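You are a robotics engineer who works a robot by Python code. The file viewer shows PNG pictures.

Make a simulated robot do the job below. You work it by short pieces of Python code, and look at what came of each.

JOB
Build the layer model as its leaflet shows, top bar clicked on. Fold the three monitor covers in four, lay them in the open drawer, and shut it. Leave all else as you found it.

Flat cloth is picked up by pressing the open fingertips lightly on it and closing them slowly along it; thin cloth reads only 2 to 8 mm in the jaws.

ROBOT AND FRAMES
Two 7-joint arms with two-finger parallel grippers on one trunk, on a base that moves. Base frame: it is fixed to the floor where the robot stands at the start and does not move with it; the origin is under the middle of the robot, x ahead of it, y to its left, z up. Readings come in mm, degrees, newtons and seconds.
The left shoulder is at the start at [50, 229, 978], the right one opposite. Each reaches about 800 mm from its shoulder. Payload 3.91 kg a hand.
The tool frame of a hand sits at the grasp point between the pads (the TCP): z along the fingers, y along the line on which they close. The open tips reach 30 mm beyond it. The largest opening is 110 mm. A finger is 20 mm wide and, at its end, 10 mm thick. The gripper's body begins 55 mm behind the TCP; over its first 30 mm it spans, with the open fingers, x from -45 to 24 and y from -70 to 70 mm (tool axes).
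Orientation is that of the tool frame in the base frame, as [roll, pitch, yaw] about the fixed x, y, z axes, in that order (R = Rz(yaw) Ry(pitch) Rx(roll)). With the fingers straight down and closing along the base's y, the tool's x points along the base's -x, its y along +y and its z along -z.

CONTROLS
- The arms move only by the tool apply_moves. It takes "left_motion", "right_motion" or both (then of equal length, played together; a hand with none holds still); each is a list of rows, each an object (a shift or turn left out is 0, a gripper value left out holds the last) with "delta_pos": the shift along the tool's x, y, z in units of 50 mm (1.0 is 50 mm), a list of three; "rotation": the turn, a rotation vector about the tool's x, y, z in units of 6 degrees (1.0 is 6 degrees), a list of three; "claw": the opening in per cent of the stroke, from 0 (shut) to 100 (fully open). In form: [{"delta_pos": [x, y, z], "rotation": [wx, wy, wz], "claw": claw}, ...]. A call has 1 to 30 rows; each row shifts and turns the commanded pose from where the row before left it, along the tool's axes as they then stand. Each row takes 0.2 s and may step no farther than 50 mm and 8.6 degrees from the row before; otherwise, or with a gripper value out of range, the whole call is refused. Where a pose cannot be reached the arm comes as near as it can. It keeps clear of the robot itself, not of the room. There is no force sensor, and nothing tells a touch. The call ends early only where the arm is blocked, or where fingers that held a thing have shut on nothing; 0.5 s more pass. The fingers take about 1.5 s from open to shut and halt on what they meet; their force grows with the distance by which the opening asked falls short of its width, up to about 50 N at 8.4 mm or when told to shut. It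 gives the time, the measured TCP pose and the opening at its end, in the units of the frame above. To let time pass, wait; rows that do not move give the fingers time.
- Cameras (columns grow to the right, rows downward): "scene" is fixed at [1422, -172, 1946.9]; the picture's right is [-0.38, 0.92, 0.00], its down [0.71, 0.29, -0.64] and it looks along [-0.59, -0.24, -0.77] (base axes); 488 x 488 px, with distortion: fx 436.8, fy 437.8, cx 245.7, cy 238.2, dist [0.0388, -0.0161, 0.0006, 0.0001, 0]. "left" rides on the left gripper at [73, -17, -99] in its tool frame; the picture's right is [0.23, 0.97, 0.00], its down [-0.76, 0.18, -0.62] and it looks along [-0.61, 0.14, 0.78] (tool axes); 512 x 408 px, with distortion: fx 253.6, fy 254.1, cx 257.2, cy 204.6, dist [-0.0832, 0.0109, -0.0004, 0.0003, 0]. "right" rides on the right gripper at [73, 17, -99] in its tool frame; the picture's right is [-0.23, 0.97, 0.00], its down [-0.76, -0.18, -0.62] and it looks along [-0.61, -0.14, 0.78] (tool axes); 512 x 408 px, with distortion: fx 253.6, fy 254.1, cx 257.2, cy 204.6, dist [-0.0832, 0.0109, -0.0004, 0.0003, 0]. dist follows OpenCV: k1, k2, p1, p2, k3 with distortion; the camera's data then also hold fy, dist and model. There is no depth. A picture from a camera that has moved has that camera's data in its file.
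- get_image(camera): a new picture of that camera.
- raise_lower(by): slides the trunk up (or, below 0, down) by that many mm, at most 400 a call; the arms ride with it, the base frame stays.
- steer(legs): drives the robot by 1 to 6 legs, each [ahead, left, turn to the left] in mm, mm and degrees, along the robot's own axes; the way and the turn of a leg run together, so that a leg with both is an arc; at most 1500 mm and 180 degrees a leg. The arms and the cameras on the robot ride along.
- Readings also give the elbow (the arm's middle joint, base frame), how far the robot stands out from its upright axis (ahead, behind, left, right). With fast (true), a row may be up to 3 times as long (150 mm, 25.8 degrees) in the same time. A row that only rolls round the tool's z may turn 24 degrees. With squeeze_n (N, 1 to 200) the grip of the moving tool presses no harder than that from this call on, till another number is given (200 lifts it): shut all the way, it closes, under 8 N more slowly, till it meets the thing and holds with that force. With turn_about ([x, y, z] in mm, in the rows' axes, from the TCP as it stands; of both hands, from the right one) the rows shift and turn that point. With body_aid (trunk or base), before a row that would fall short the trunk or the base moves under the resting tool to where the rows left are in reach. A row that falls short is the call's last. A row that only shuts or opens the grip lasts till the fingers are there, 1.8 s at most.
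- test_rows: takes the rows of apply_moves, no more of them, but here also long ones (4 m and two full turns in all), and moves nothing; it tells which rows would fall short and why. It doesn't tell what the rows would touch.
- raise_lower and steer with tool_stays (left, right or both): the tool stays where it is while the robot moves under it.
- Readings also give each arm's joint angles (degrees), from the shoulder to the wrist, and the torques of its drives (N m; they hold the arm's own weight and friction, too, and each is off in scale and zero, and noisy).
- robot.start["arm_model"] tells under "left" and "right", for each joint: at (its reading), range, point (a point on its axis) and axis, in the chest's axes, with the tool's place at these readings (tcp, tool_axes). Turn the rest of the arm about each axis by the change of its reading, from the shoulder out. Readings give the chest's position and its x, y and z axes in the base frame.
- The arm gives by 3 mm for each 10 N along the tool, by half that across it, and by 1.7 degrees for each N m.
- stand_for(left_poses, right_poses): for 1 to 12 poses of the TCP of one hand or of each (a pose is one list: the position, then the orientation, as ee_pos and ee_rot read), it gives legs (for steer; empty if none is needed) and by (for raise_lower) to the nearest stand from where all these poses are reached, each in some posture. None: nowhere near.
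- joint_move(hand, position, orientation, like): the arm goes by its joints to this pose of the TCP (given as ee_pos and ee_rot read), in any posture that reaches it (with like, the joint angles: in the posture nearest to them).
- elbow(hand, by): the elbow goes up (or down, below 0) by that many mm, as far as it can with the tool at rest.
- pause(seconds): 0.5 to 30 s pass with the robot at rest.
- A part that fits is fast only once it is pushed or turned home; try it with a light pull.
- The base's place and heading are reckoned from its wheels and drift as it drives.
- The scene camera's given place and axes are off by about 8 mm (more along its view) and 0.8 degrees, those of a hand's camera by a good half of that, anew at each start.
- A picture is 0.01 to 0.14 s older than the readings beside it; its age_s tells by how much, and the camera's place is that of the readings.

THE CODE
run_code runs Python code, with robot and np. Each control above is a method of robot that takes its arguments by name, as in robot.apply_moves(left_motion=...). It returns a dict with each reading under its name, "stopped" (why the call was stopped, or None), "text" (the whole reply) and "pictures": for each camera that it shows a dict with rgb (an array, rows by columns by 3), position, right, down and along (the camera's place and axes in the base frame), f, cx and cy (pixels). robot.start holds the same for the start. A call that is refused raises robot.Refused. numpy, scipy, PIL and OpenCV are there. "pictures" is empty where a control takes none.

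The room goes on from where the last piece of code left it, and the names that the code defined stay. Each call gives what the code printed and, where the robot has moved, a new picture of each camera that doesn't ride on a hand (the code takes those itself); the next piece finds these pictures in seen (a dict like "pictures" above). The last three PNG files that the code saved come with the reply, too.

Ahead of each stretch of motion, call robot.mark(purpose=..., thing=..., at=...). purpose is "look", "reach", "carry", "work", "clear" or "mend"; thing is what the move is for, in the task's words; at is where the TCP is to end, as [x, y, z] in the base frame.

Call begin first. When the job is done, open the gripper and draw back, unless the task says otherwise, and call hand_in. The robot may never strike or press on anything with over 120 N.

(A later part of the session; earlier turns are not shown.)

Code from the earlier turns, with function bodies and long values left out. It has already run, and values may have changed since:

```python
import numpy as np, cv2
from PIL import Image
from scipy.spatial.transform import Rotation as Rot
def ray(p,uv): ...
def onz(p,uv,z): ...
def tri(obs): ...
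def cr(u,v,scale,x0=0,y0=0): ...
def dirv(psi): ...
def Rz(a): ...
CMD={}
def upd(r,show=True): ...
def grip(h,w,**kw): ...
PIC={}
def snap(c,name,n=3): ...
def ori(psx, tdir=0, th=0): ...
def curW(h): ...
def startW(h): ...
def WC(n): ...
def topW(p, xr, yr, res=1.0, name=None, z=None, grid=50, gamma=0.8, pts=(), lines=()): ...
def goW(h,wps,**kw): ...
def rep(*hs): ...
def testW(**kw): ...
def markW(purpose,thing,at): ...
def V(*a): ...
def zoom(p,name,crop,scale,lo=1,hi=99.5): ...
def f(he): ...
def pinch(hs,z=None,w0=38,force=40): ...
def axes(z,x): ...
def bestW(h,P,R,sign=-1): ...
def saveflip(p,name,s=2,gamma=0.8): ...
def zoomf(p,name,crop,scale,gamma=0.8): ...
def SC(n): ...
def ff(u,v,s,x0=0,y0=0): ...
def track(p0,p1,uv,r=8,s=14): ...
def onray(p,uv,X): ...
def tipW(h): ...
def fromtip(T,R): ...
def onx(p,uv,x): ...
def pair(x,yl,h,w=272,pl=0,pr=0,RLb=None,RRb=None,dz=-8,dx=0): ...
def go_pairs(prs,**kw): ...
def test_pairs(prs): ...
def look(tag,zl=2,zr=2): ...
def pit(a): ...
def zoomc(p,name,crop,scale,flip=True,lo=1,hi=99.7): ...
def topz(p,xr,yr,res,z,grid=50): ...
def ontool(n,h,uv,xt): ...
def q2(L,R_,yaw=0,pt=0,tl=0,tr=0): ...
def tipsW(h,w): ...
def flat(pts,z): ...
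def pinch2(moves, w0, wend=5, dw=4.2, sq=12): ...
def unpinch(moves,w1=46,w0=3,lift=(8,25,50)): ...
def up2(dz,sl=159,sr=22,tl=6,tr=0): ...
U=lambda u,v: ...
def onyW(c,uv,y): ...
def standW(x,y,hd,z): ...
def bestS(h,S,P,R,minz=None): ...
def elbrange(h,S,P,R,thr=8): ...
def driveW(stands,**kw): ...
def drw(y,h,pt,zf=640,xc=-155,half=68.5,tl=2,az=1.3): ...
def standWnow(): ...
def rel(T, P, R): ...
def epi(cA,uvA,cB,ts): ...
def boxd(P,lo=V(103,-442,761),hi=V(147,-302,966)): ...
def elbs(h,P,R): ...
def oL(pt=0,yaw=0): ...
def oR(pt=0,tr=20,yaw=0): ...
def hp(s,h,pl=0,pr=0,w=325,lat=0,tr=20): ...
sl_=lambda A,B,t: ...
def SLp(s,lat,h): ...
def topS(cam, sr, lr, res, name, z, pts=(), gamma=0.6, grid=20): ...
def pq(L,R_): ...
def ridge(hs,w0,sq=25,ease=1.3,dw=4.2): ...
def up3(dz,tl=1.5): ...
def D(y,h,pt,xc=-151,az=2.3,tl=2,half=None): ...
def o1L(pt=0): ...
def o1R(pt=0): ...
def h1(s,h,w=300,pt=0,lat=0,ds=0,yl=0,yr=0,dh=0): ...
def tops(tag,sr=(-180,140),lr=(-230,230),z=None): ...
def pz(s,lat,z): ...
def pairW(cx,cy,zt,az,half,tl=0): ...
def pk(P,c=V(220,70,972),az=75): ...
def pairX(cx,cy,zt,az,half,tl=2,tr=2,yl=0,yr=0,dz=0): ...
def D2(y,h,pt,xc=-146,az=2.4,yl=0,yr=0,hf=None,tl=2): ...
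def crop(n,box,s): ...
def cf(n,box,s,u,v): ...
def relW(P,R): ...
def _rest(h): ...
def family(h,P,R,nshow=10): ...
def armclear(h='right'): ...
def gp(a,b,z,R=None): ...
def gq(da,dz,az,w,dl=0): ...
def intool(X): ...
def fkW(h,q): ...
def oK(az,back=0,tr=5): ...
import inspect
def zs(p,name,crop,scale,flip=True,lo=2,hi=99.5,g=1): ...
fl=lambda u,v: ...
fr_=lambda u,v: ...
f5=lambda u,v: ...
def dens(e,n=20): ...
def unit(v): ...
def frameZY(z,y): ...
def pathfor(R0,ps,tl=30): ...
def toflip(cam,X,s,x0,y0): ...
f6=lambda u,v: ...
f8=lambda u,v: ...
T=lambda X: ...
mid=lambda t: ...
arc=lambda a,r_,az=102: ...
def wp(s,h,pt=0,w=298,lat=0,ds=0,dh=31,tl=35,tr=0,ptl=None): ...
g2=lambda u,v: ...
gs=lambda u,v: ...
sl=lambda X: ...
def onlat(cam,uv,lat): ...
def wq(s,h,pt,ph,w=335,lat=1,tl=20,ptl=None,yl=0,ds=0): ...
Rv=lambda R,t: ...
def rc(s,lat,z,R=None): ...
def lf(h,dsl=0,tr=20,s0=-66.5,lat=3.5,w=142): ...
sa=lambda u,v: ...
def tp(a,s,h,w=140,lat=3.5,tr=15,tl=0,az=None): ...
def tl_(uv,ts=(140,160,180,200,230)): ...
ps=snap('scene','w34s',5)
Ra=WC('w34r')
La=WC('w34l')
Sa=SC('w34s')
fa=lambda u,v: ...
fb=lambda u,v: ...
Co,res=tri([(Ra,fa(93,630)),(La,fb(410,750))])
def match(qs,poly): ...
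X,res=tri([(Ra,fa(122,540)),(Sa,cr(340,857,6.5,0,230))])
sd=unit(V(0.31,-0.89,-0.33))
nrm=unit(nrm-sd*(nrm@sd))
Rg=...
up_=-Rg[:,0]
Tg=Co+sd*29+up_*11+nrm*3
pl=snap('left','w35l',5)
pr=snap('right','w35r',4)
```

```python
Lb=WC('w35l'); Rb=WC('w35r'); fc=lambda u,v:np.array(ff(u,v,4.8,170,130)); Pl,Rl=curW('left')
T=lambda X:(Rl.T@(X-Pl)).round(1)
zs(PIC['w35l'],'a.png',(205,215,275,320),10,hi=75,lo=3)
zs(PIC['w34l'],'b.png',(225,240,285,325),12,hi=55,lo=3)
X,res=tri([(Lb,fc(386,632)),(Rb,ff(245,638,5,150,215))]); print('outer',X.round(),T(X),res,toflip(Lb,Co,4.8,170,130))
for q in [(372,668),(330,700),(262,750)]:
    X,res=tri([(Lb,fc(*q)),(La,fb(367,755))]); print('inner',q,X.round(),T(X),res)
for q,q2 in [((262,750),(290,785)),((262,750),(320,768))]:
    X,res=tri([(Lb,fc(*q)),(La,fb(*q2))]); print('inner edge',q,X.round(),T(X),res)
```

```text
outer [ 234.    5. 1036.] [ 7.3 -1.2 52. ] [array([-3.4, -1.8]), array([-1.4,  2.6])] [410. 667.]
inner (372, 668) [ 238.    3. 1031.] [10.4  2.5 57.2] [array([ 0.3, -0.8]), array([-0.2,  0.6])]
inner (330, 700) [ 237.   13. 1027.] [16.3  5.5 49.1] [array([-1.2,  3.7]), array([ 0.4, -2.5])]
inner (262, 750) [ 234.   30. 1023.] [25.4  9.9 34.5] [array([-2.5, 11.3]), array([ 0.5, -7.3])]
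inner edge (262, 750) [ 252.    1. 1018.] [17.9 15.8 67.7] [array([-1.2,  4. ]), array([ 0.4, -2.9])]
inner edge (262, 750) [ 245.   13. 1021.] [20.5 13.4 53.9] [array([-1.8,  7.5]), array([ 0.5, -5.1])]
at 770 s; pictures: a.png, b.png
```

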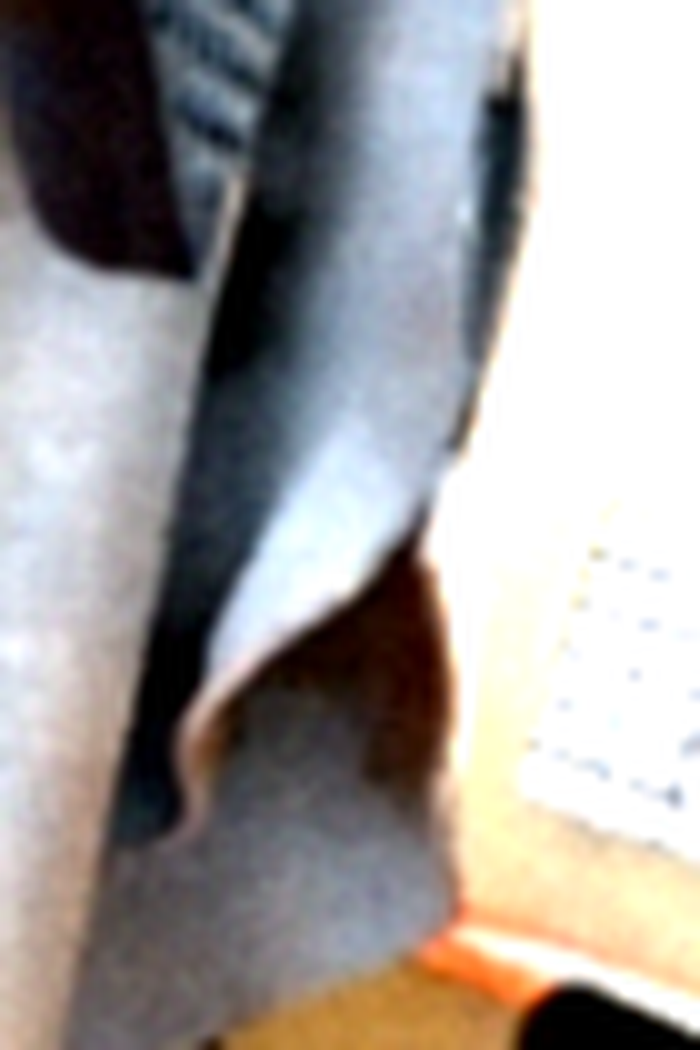

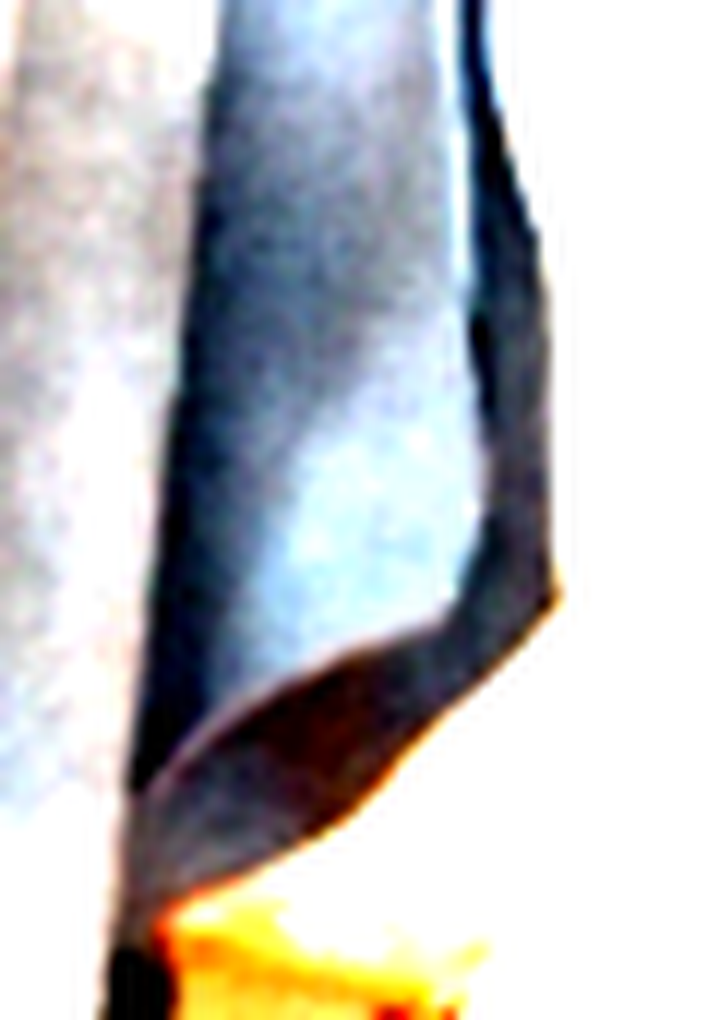

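```python
P0,R0=startW('left')
goW('left',[(P0+R0@V(-1,3,14),R0),(P0+R0@V(-2,4,54),R0)],claw=33,step=16,blend=8)
pl=snap('left','w36l',4); zs(pl,'a.png',(170,130,350,340),4.8,hi=85,lo=3); pr=snap('right','w36r',3); zs(pr,'b.png',(150,215,340,408),5,hi=99.7,lo=5); rep('right')
```

```text
t 771.4 left W [ 241.1    3.2 1042.3] err [ 0.2  0.1 -0.6] grip 33.3 q [88, 45, -96, 114, 81, -13, 11]
t 771.4 right W [ 290.4  -17.8 1199.8] err [ 1.9 -0.1 -1.6] grip 2.6 q [112, 9, -80, 58, 105, -106, -15]
at 773 s; pictures: scene, a.png, b.png
```

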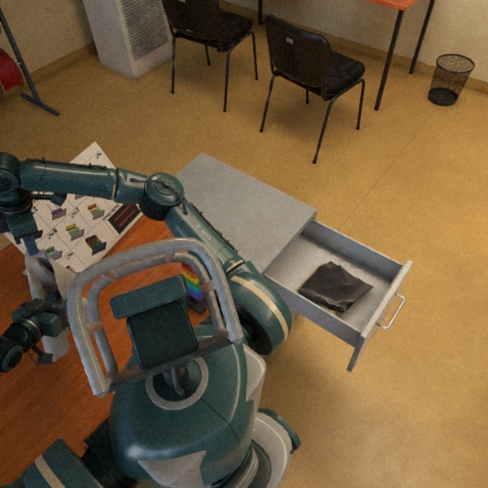

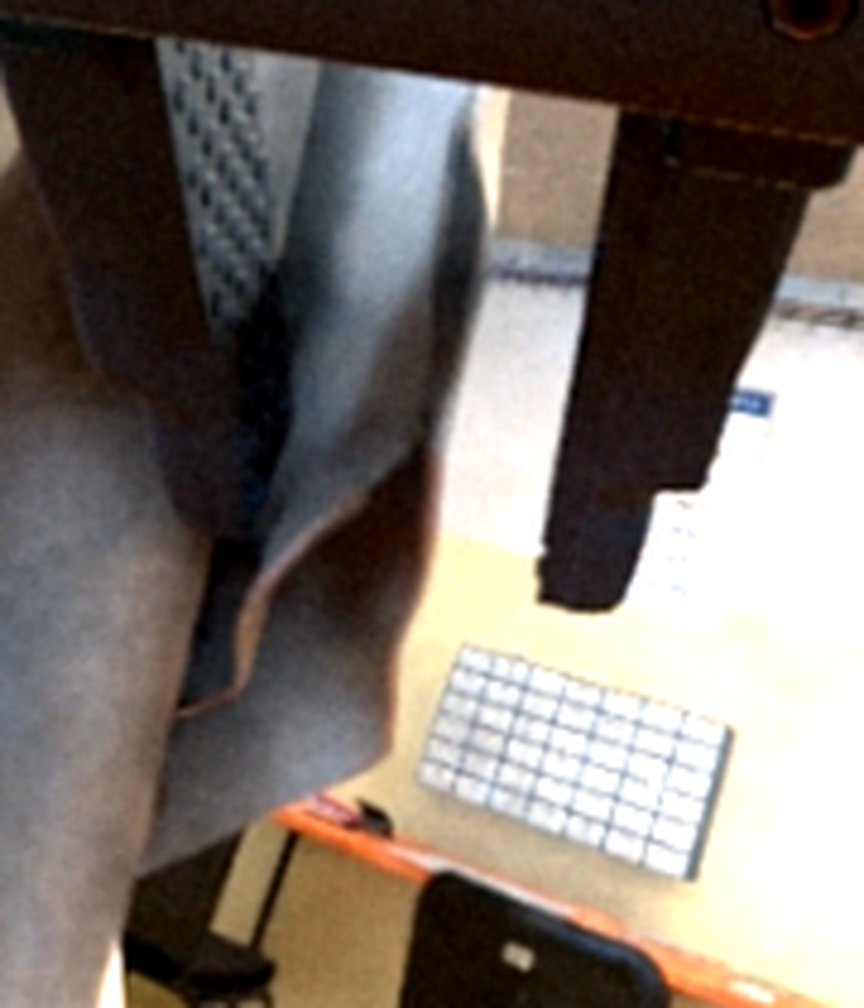

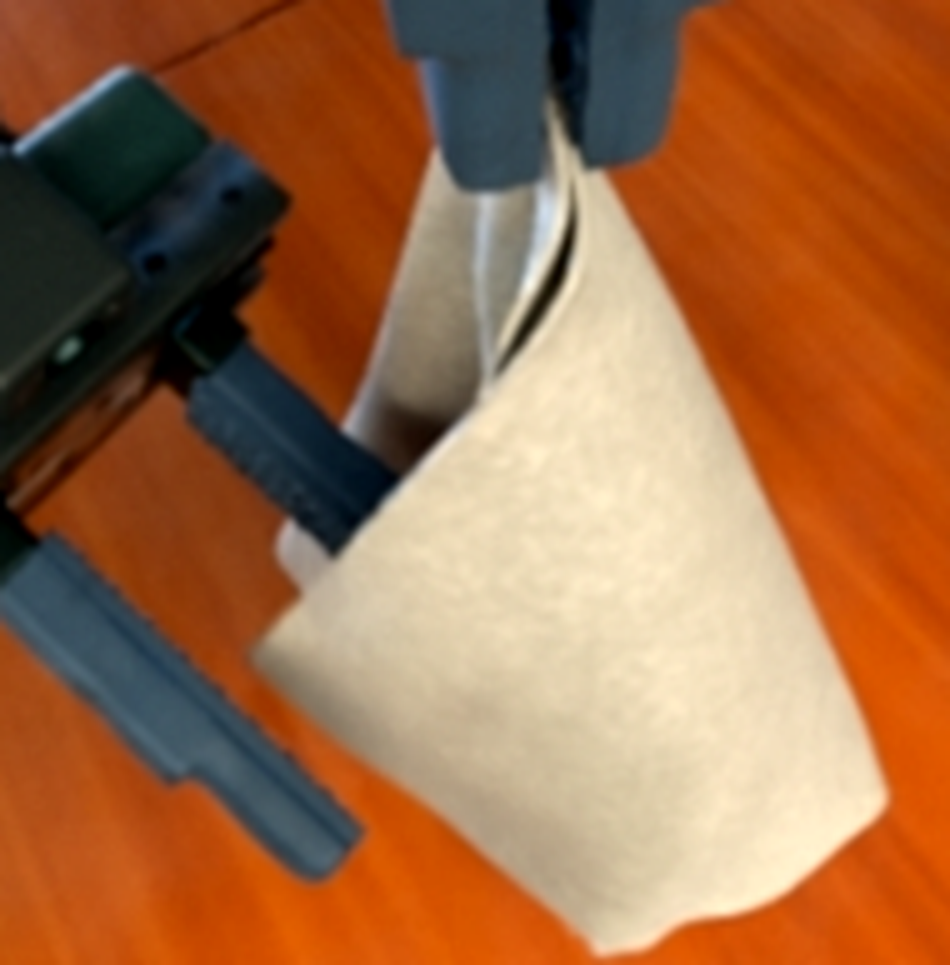

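```python
Lb=WC('w36l'); Rb=WC('w36r'); Pl,Rl=curW('left')
X,res=tri([(Lb,fc(432,438)),(Rb,ff(250,660,5,150,215))]); print('outer',X.round(),T(X),res)
grip('left',0,squeeze_n=30,show=False); rep('left','right')
pl=snap('left','w37l',4); zs(pl,'a.png',(170,130,350,340),4.8,hi=85,lo=3); pr=snap('right','w37r',3); zs(pr,'b.png',(150,215,340,408),5,hi=99.7,lo=5)
```

```text
outer [ 233.    3. 1034.] [ 9.9 -7.1  0.7] [array([-5.3, -2.8]), array([-1.5,  3. ])]
t 774.1 left W [ 241.5    3.2 1042.8] err [ 0.5  0.  -0.1] grip 2.6 q [88, 45, -97, 114, 85, -13, 8]
t 774.1 right W [ 290.5  -18.  1199.7] err [ 2.  -0.3 -1.7] grip 2.6 q [112, 9, -80, 58, 105, -106, -15]
at 775 s; pictures: scene, a.png, b.png
```

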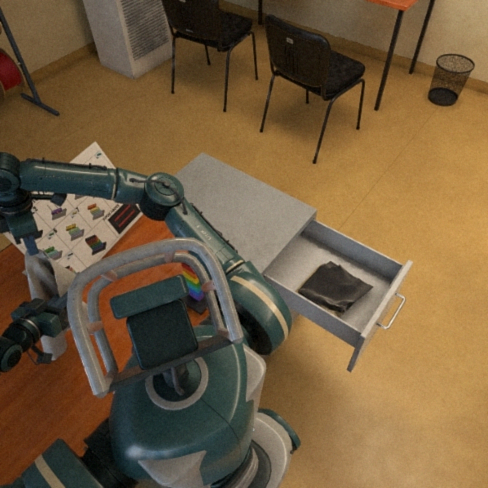

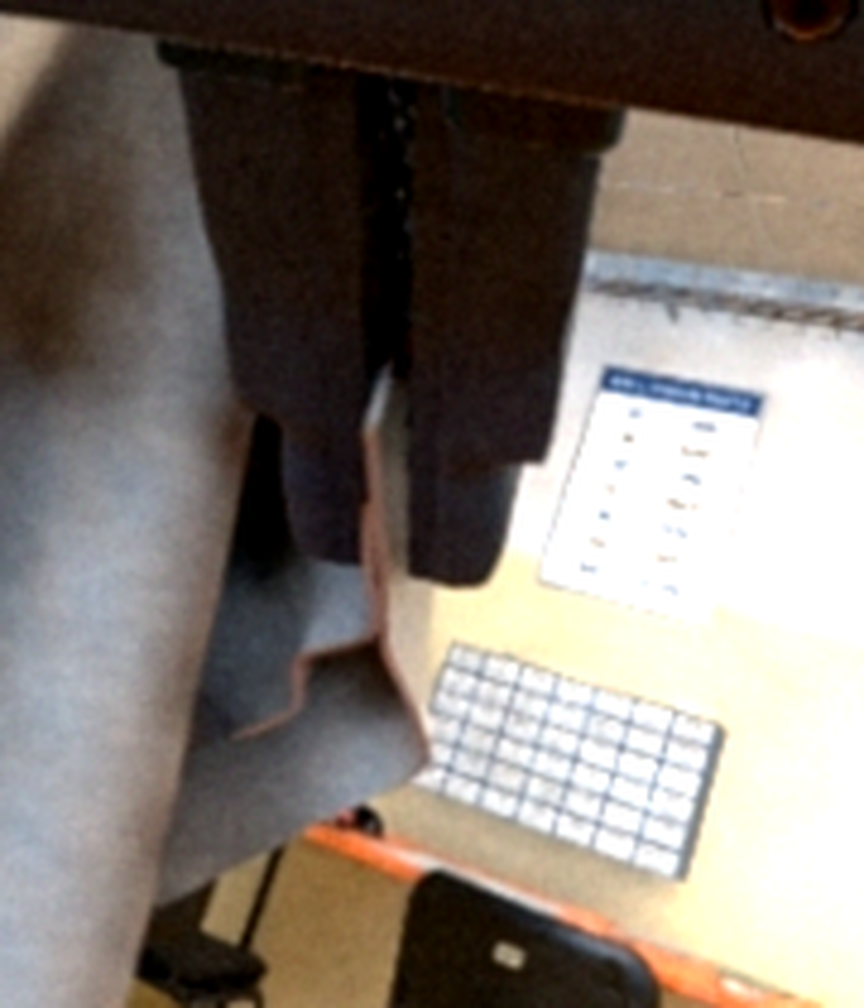

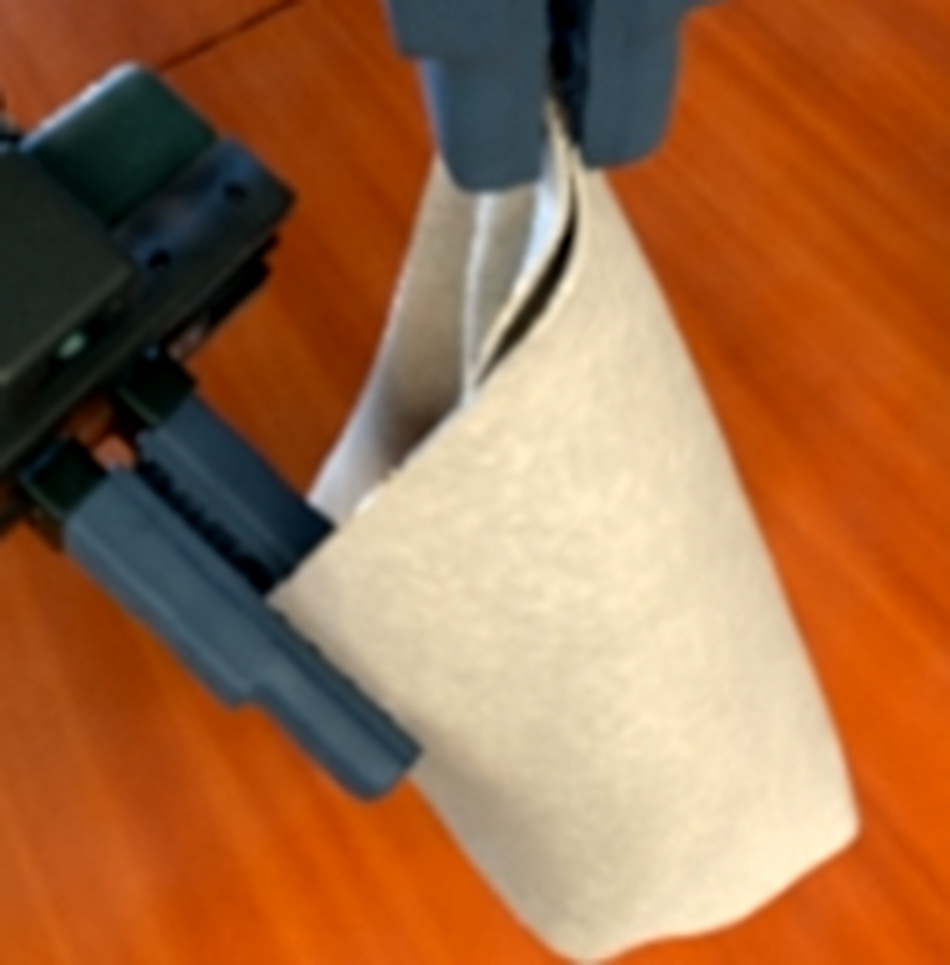

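```python
def sp(cx,cy,zl,az,w=152,pt=0,psr=70,tr=20,dz=22,ds=0,ptr=None,tl=0,yl=0):
    # strip pair: left tips at height zl; e = az-90 ; pt>0 swings the fingertips toward e
    ex=dirv(az); ee=dirv(az-90); c=V(cx,cy,zl); Q=Rz(az-90); ptr=pt if ptr is None else ptr
    return (fromtip(c+ex*w/2+ee*ds,Q@pit(pt)@ori(90+yl,-90,tl)),
            fromtip(c-ex*w/2+V(0,0,dz),Q@pit(ptr)@ori(90+psr,90,tr)))
A1,B1=sp(228,18,1116,75,w=150)
print(bestW('left',*A1),bestW('right',*B1))
tl0,tr0=tipW('left'),tipW('right'); RL0,RR0=startW('left')[1],startW('right')[1]
tr1=B1[0]+30*B1[1][:,2]; tl1=A1[0]+30*A1[1][:,2]
def slerp(Ra_,Rb_,t): return Rot.from_rotvec(Rot.from_matrix(Rb_@Ra_.T).as_rotvec()*t).as_matrix()@Ra_
prs=[]
for t,azd,el,rad in [(0.25,120,-58,145),(0.5,98,-42,147),(0.75,84,-24,149)]:
    tr_=tr0+(tr1-tr0)*t; d=dirv(azd)*np.cos(np.radians(el))+V(0,0,np.sin(np.radians(el)))
    prs.append((fromtip(tr_+d*rad,slerp(RL0,A1[1],t*0.9)),fromtip(tr_,slerp(RR0,B1[1],t))))
prs.append((A1,B1))
markW('work','white monitor cover: spread it, folded in half, between both hands',A1[0])
go_pairs(prs,step=16,ang=6,blend=20)
r=robot.pause(seconds=1.0); upd(r,False); print(armclear())
pr=snap('right','w38r',3); saveflip(pr,'a.png',2); pl=snap('left','w38l',3); saveflip(pl,'b.png',2); ps=snap('scene','w38s',3); zoom(ps,'c.png',(0,230,150,420),5)
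```

```text
(28, [131, 19, -116, 83, 129, -87, -50]) (38, [125, 35, -100, 99, 125, -77, 95])
t 779.7 left W [ 247.4   90.6 1145.9] err [-0.   0.1 -0.1] grip 2.6 q [117, 23, -95, 83, 114, -98, -42]
t 779.7 right W [ 207.4  -63.7 1164.6] err [ 1.5  0.6 -1.6] grip 2.6 q [114, 35, -86, 98, 116, -85, 100]
(array([  49., -380., 1262.]), 291)
at 781 s; pictures: scene, a.png, b.png, c.png
```

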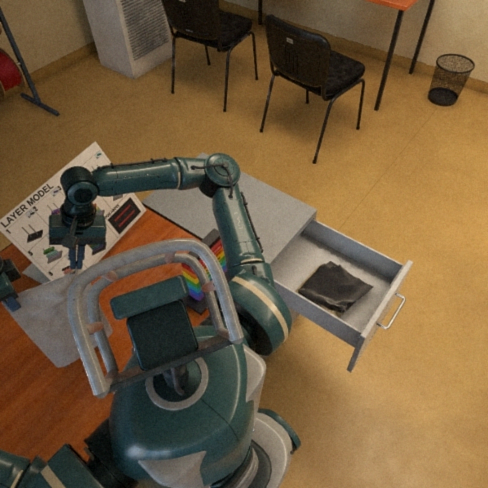

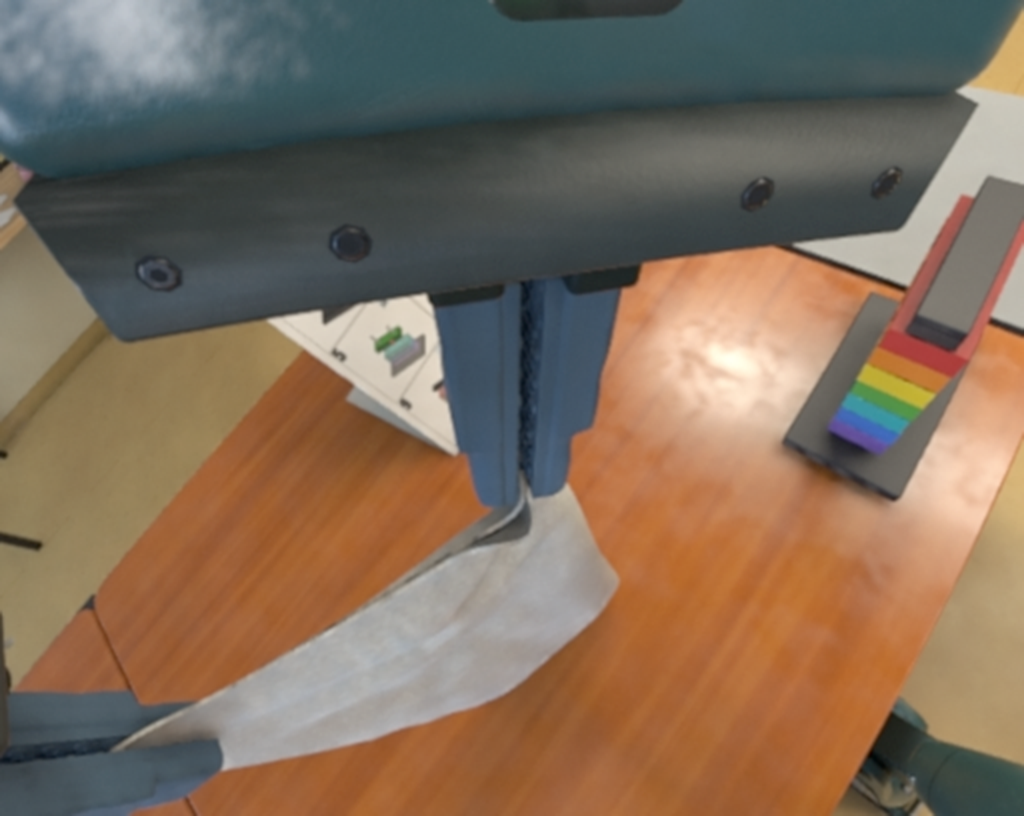

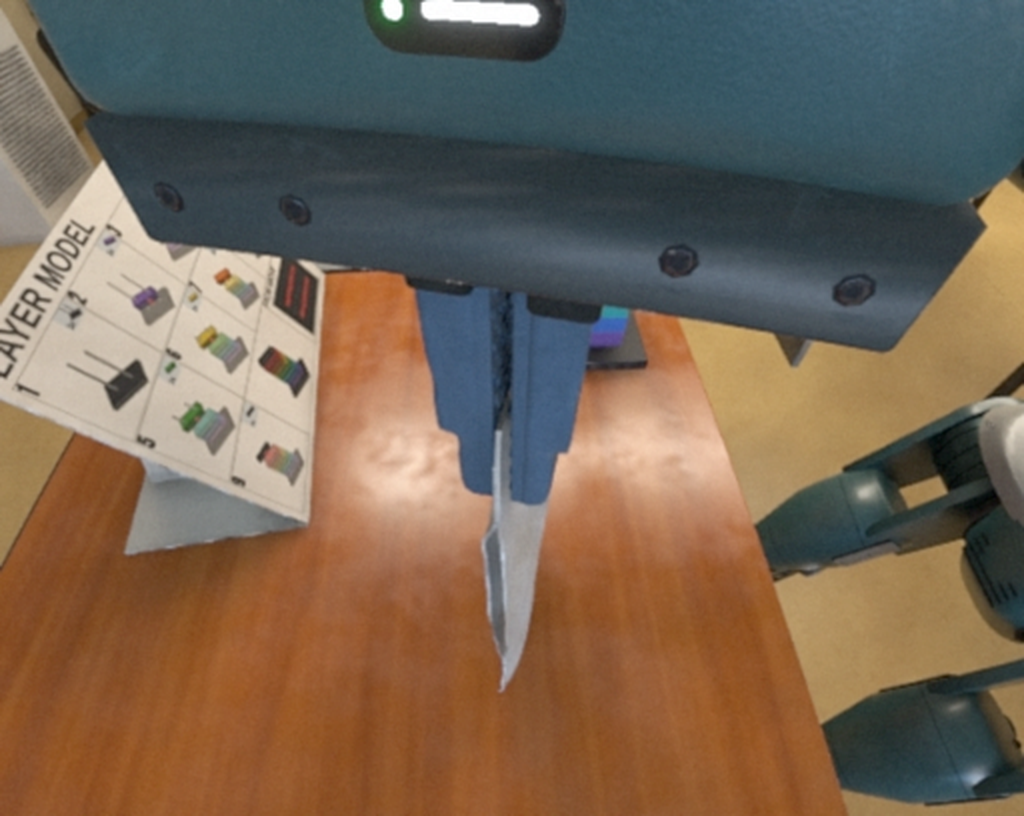

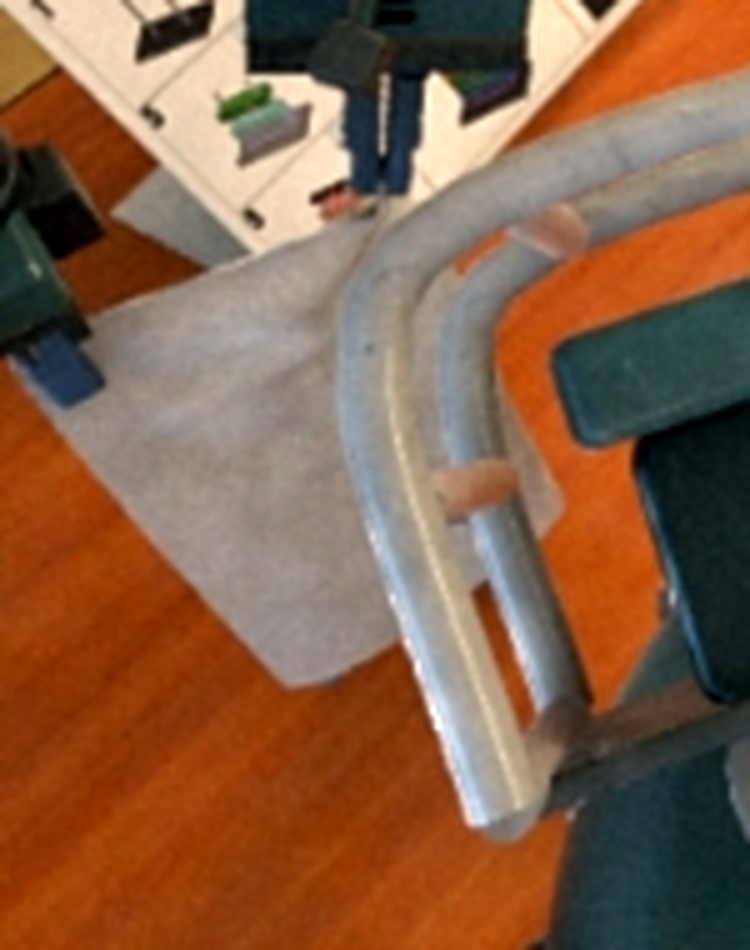

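```python
markW('carry','white monitor cover: to the drawer',V(-200,-600,1146))
r=driveW([(-420,40,-25),(-395,-218,-73)]); upd(r,False); CMD.clear(); print(r['stopped']); rep('left','right') if False else None
print(tipW('left').round(),tipW('right').round(),r['left_grip_width'],r['right_grip_width'],r['chest position'])
r=robot.pause(seconds=1.0); upd(r,False)
pr=snap('right','w39r',3); saveflip(pr,'a.png',2); pl=snap('left','w39l',3); saveflip(pl,'b.png',2); ps=snap('scene','w39s',3); zoom(ps,'c.png',(240,130,460,400),4)
```

```text
legs [[-192.0, -28.0, -23.0], [217.0, -155.0, -48.0]]
t 784.8 None F [306.8 408.9] hd -157.8 [1036.0, -127.3, -171.5] [530.0, 300.0, 400.0, 450.0]
W stand [-393. -219. 1152.] -70.2
None
[-154. -636. 1116.] [-302. -654. 1137.] 2.6 2.6 [1038.3, -124.7, 1151.7]
at 787 s; pictures: scene, a.png, b.png, c.png
```

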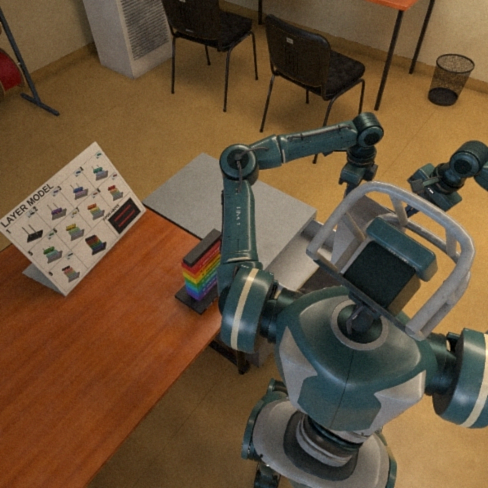

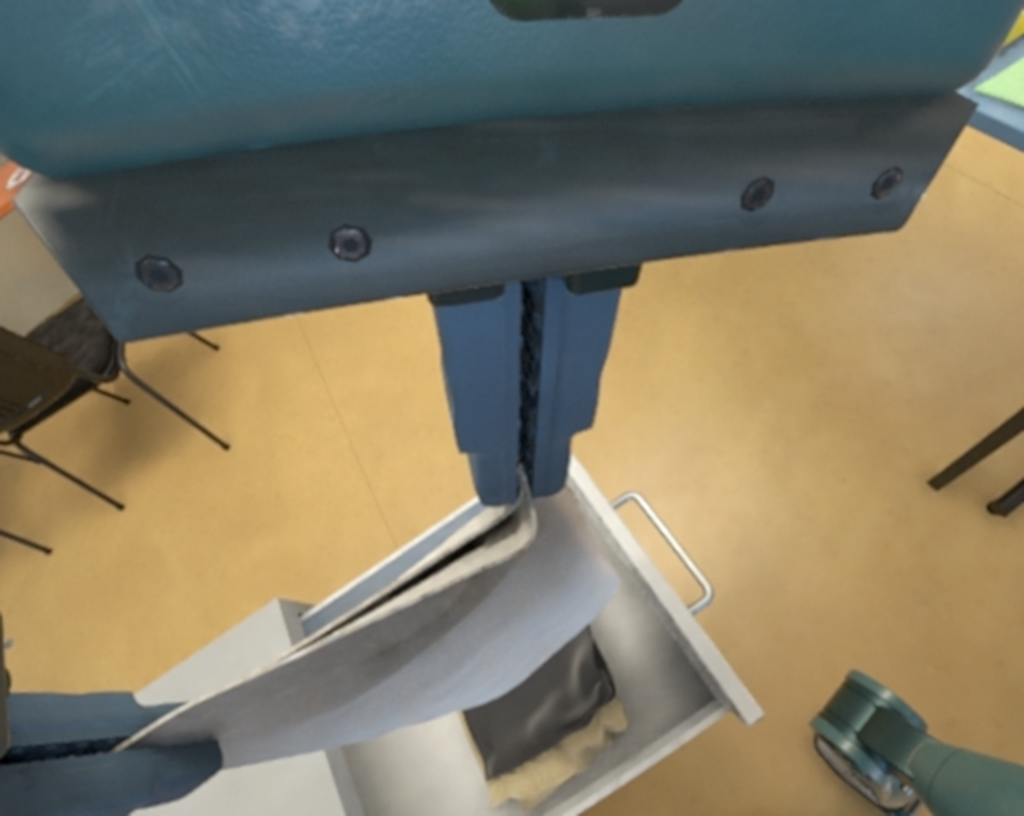

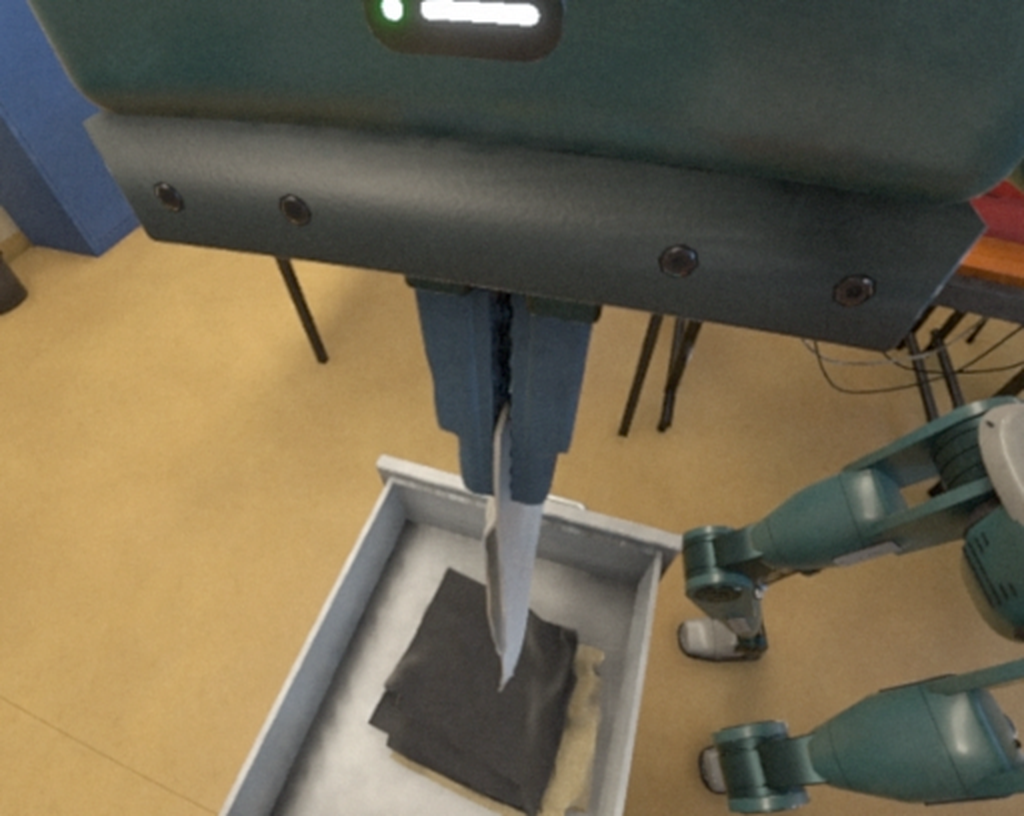

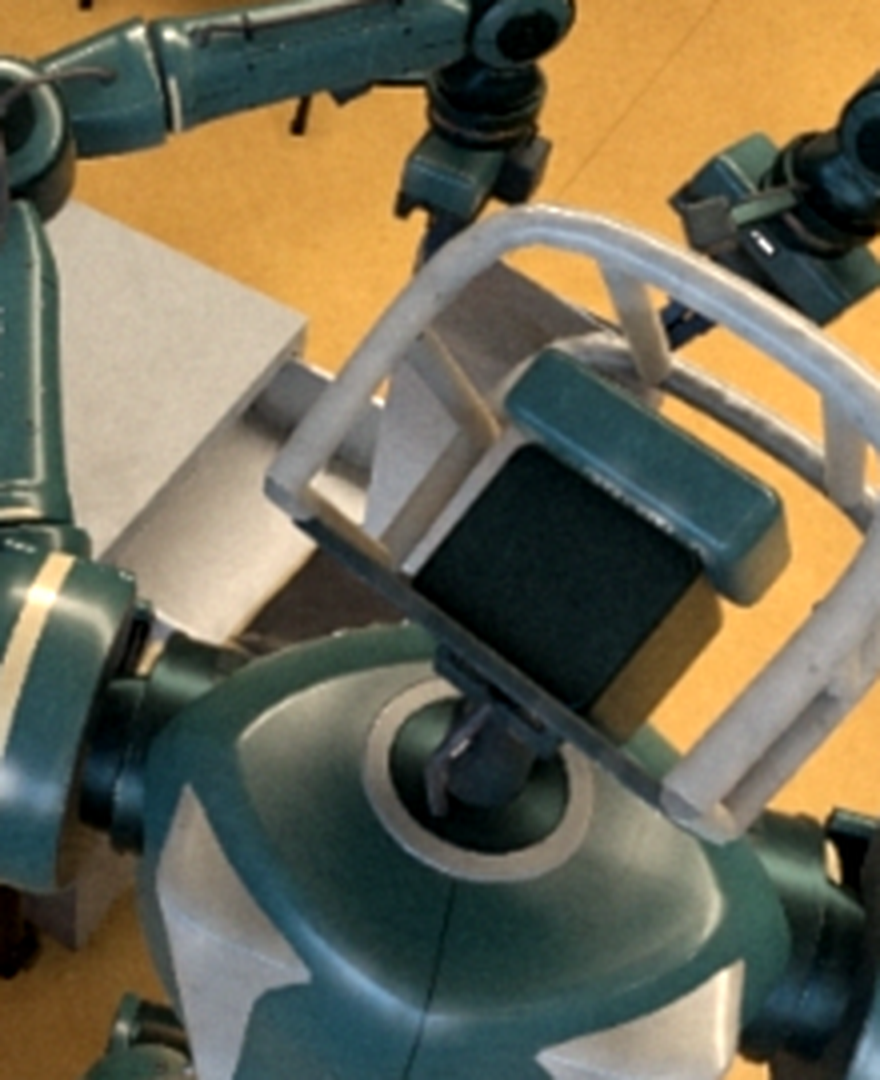

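```python
La=WC('w39l'); Ra=WC('w39r')
for nm,a,b in [('near junction',(658,553),(725,708)),('panel near end',(682,535),(763,714)),('dark corner',(577,631),(614,697)),('dark corner2',(535,812),(487,778)),('beige',(603,652),(618,700))]:
    X,res=tri([(La,g2(*a)),(Ra,g2(*b))]); print(nm,X.round(),res)
a=topW(La,(-420,60),(-900,-480),0.8,None,z=730,gamma=0.9); b=topW(Ra,(-420,60),(-900,-480),0.8,None,z=730,gamma=0.9)
Image.fromarray(np.hstack([a,b])).save('a.png')
a=topW(La,(-420,60),(-900,-480),0.8,None,z=658,gamma=0.7); b=topW(Ra,(-420,60),(-900,-480),0.8,None,z=658,gamma=0.7)
Image.fromarray(np.hstack([a,b])).save('b.png')
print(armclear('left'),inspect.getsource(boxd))
print([ (Rz(0)@onz(La,g2(502,690),z)).round() for z in (790,)])
```

```text
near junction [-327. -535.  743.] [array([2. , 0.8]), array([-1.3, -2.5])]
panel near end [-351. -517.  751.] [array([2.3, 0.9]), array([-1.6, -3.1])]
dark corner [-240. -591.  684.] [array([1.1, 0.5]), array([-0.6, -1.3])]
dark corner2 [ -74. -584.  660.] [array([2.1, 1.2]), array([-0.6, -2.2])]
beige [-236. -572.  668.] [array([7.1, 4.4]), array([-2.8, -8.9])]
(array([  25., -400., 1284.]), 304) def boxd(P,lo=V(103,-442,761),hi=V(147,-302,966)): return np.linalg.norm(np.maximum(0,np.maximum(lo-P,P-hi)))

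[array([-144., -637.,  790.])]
at 787 s; pictures: a.png, b.png
```

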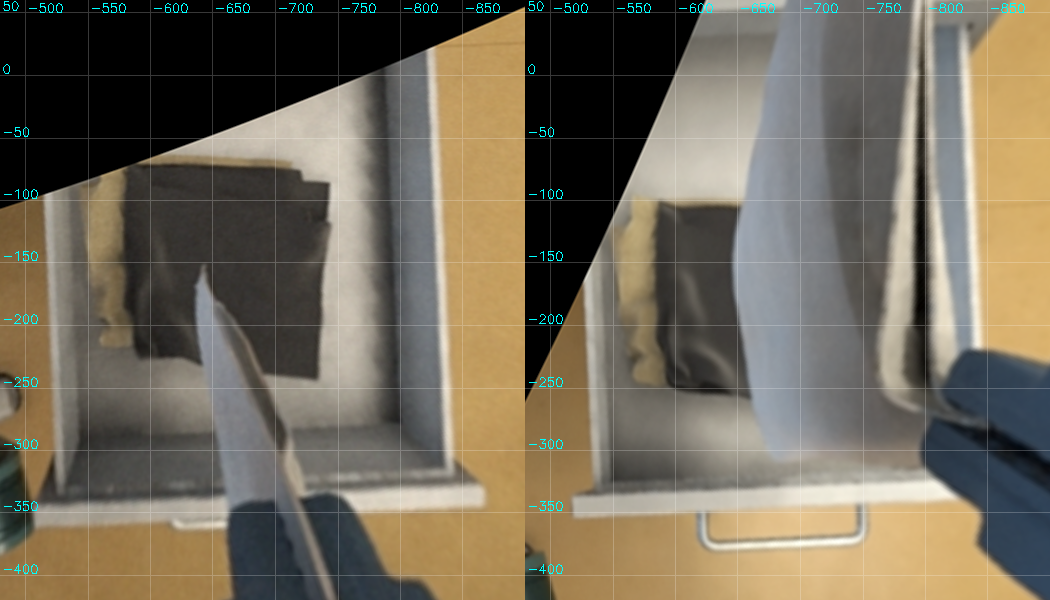

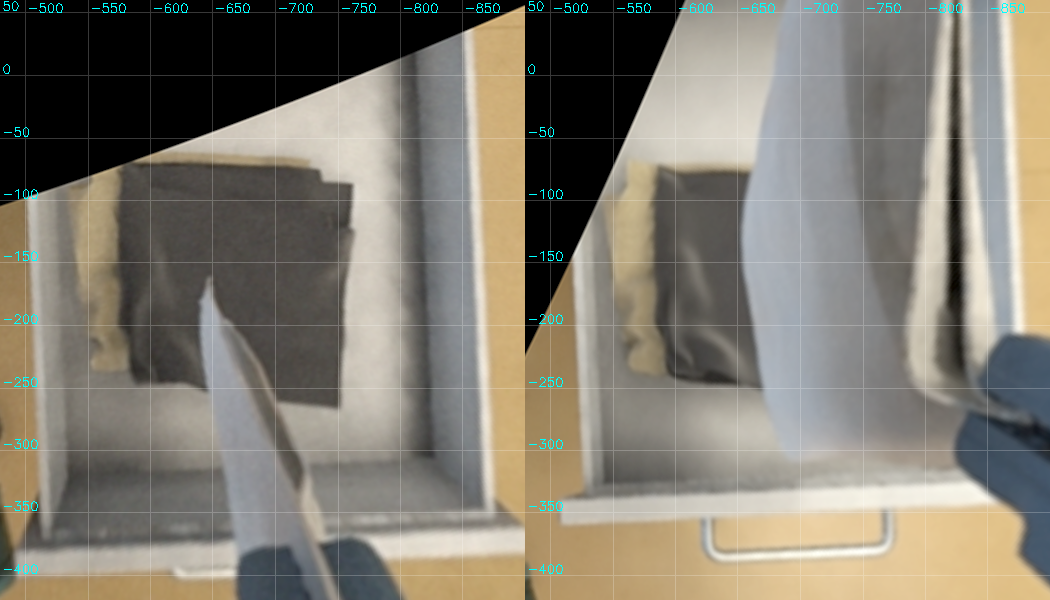

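```python
AZ=2.6
def D3(s,h,pt=0,ph=0,xc=-143,w=151,psr=72,tr=16,ptr=None,ds=0):
    # s = -y of the left tips, h above the stack top (660); the right tips are offset 22 mm along the cloth
    ex=dirv(AZ); ee=dirv(AZ-90); c=V(xc,-670,660)+ee*(s-670); Q=Rz(AZ-90); ptr=pt if ptr is None else ptr; p=np.radians(ph)
    return (fromtip(c+ex*w/2+V(0,0,h+4),Q@pit(pt)@ori(90)),
            fromtip(c-ex*w/2-ee*(22*np.sin(p)+ds)+V(0,0,h+22*np.cos(p)),Q@pit(ptr)@ori(90+psr,90,tr)))
pre=[D3(590,425),D3(566,385),D3(566,352)]
lay=[D3(602,327),D3(642,300),D3(668,278,2),D3(715,228,7),D3(760,178,12)]
fold=[D3(750,135,14,15),D3(716,106,16,32),D3(680,76,17,50,psr=80),D3(645,42,18,70,psr=85),D3(622,12,18,90,psr=90)]
al_=pre+lay+fold
print(testW(left=[p[0] for p in al_],right=[p[1] for p in al_]))
for p in (pre[1],lay[-1],fold[-1]):
    print(bestW('left',*p[0]),bestW('right',*p[1])); family('left',*p[0],nshow=5)
```

```text
every row is in reach
(31, [127, 42, -116, 105, 116, -84, -51]) (39, [127, 18, -106, 105, 121, -63, 115])
[ 103. -353. 1144.] 178 [  86.   42.  -63.  105.   94. -114.  -43.] 1
[ 110. -337. 1190.] 220 [  98.   45.  -79.  105.  101. -105.  -45.] 10
[ 107. -324. 1236.] 257 [112.  45. -96. 105. 107. -95. -47.] 20
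[  94. -312. 1281.] 288 [ 124.   43. -112.  105.  114.  -86.  -50.] 29
[  72. -304. 1323.] 313 [ 135.   38. -127.  105.  122.  -78.  -55.] 20
[  42. -300. 1360.] 330 [ 143.   32. -139.  105.  131.  -70.  -61.] 8
(28, [63, 17, -57, 64, 53, -87, -71]) (35, [93, 16, -111, 78, 88, -53, 98])
[-116. -430.  961.] 214 [  48.   -7.   -6.   64.    2. -100.  -97.] 15
[ -58. -422.  974.] 161 [ 52.   5. -27.  64.  24. -98. -85.] 17
[   0. -420. 1020.] 116 [ 62.  17. -55.  64.  50. -88. -72.] 27
[  29. -427. 1089.] 143 [ 77.  22. -85.  64.  74. -74. -64.] 41
[  20. -442. 1161.] 208 [  94.   19. -117.   64.   99.  -58.  -63.] 30
[ -25. -460. 1218.] 264 [ 106.    9. -146.   64.  130.  -43.  -72.] 1
(41, [49, 39, -83, 91, 45, -58, -47]) (38, [55, 15, -102, 90, 31, -62, 109])
[ -22. -254.  881.] 131 [ 19.  22. -34.  91.  24. -77. -75.] 38
[  28. -269.  918.] 82 [ 28.  32. -51.  91.  33. -70. -64.] 45
[  63. -294.  964.] 40 [ 42.  38. -72.  91.  41. -63. -52.] 52
[  82. -327. 1015.] 51 [ 58.  39. -95.  91.  48. -53. -42.] 52
[  80. -365. 1065.] 82 [  73.   36. -117.   91.   53.  -43.  -31.] 30
[  60. -404. 1111.] 112 [  85.   28. -136.   91.   56.  -33.  -18.] 11
at 787 s; pictures: scene
```

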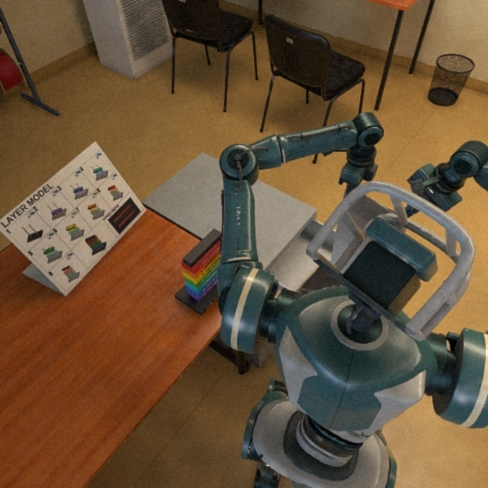

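```python
markW('carry','white monitor cover: lay its lower half on the stack in the drawer',lay[-1][0][0])
go_pairs(pre,step=26,ang=5,blend=20); print(armclear('left'))
pl=snap('left','w40l',2); saveflip(pl,'c.png',2)
go_pairs(lay,step=22,ang=5,blend=20); print(armclear('left'))
pr=snap('right','w41r',3); saveflip(pr,'a.png',2); pl=snap('left','w41l',3); saveflip(pl,'b.png',2)
```

```text
t 789.0 left W [ -72.7 -561.6 1045.3] err [-0.4  1.1 -0.7] grip 2.6 q [110, 46, -99, 108, 104, -91, -46]
t 789.0 right W [-230.4 -569.9 1063.4] err [1.  0.  0.6] grip 2.6 q [110, 20, -94, 107, 105, -71, 122]
(array([ 110., -323., 1226.]), 249)
t 793.3 left W [ -64.1 -750.1  871.3] err [-0.4  0.1 -0. ] grip 2.6 q [87, 21, -104, 64, 89, -65, -63]
t 793.3 right W [-223.  -758.2  888.2] err [-0.1 -0.5 -0. ] grip 2.6 q [91, 17, -107, 78, 85, -55, 97]
(array([  27., -435., 1132.]), 181)
at 794 s; pictures: scene, c.png, a.png, b.png
```

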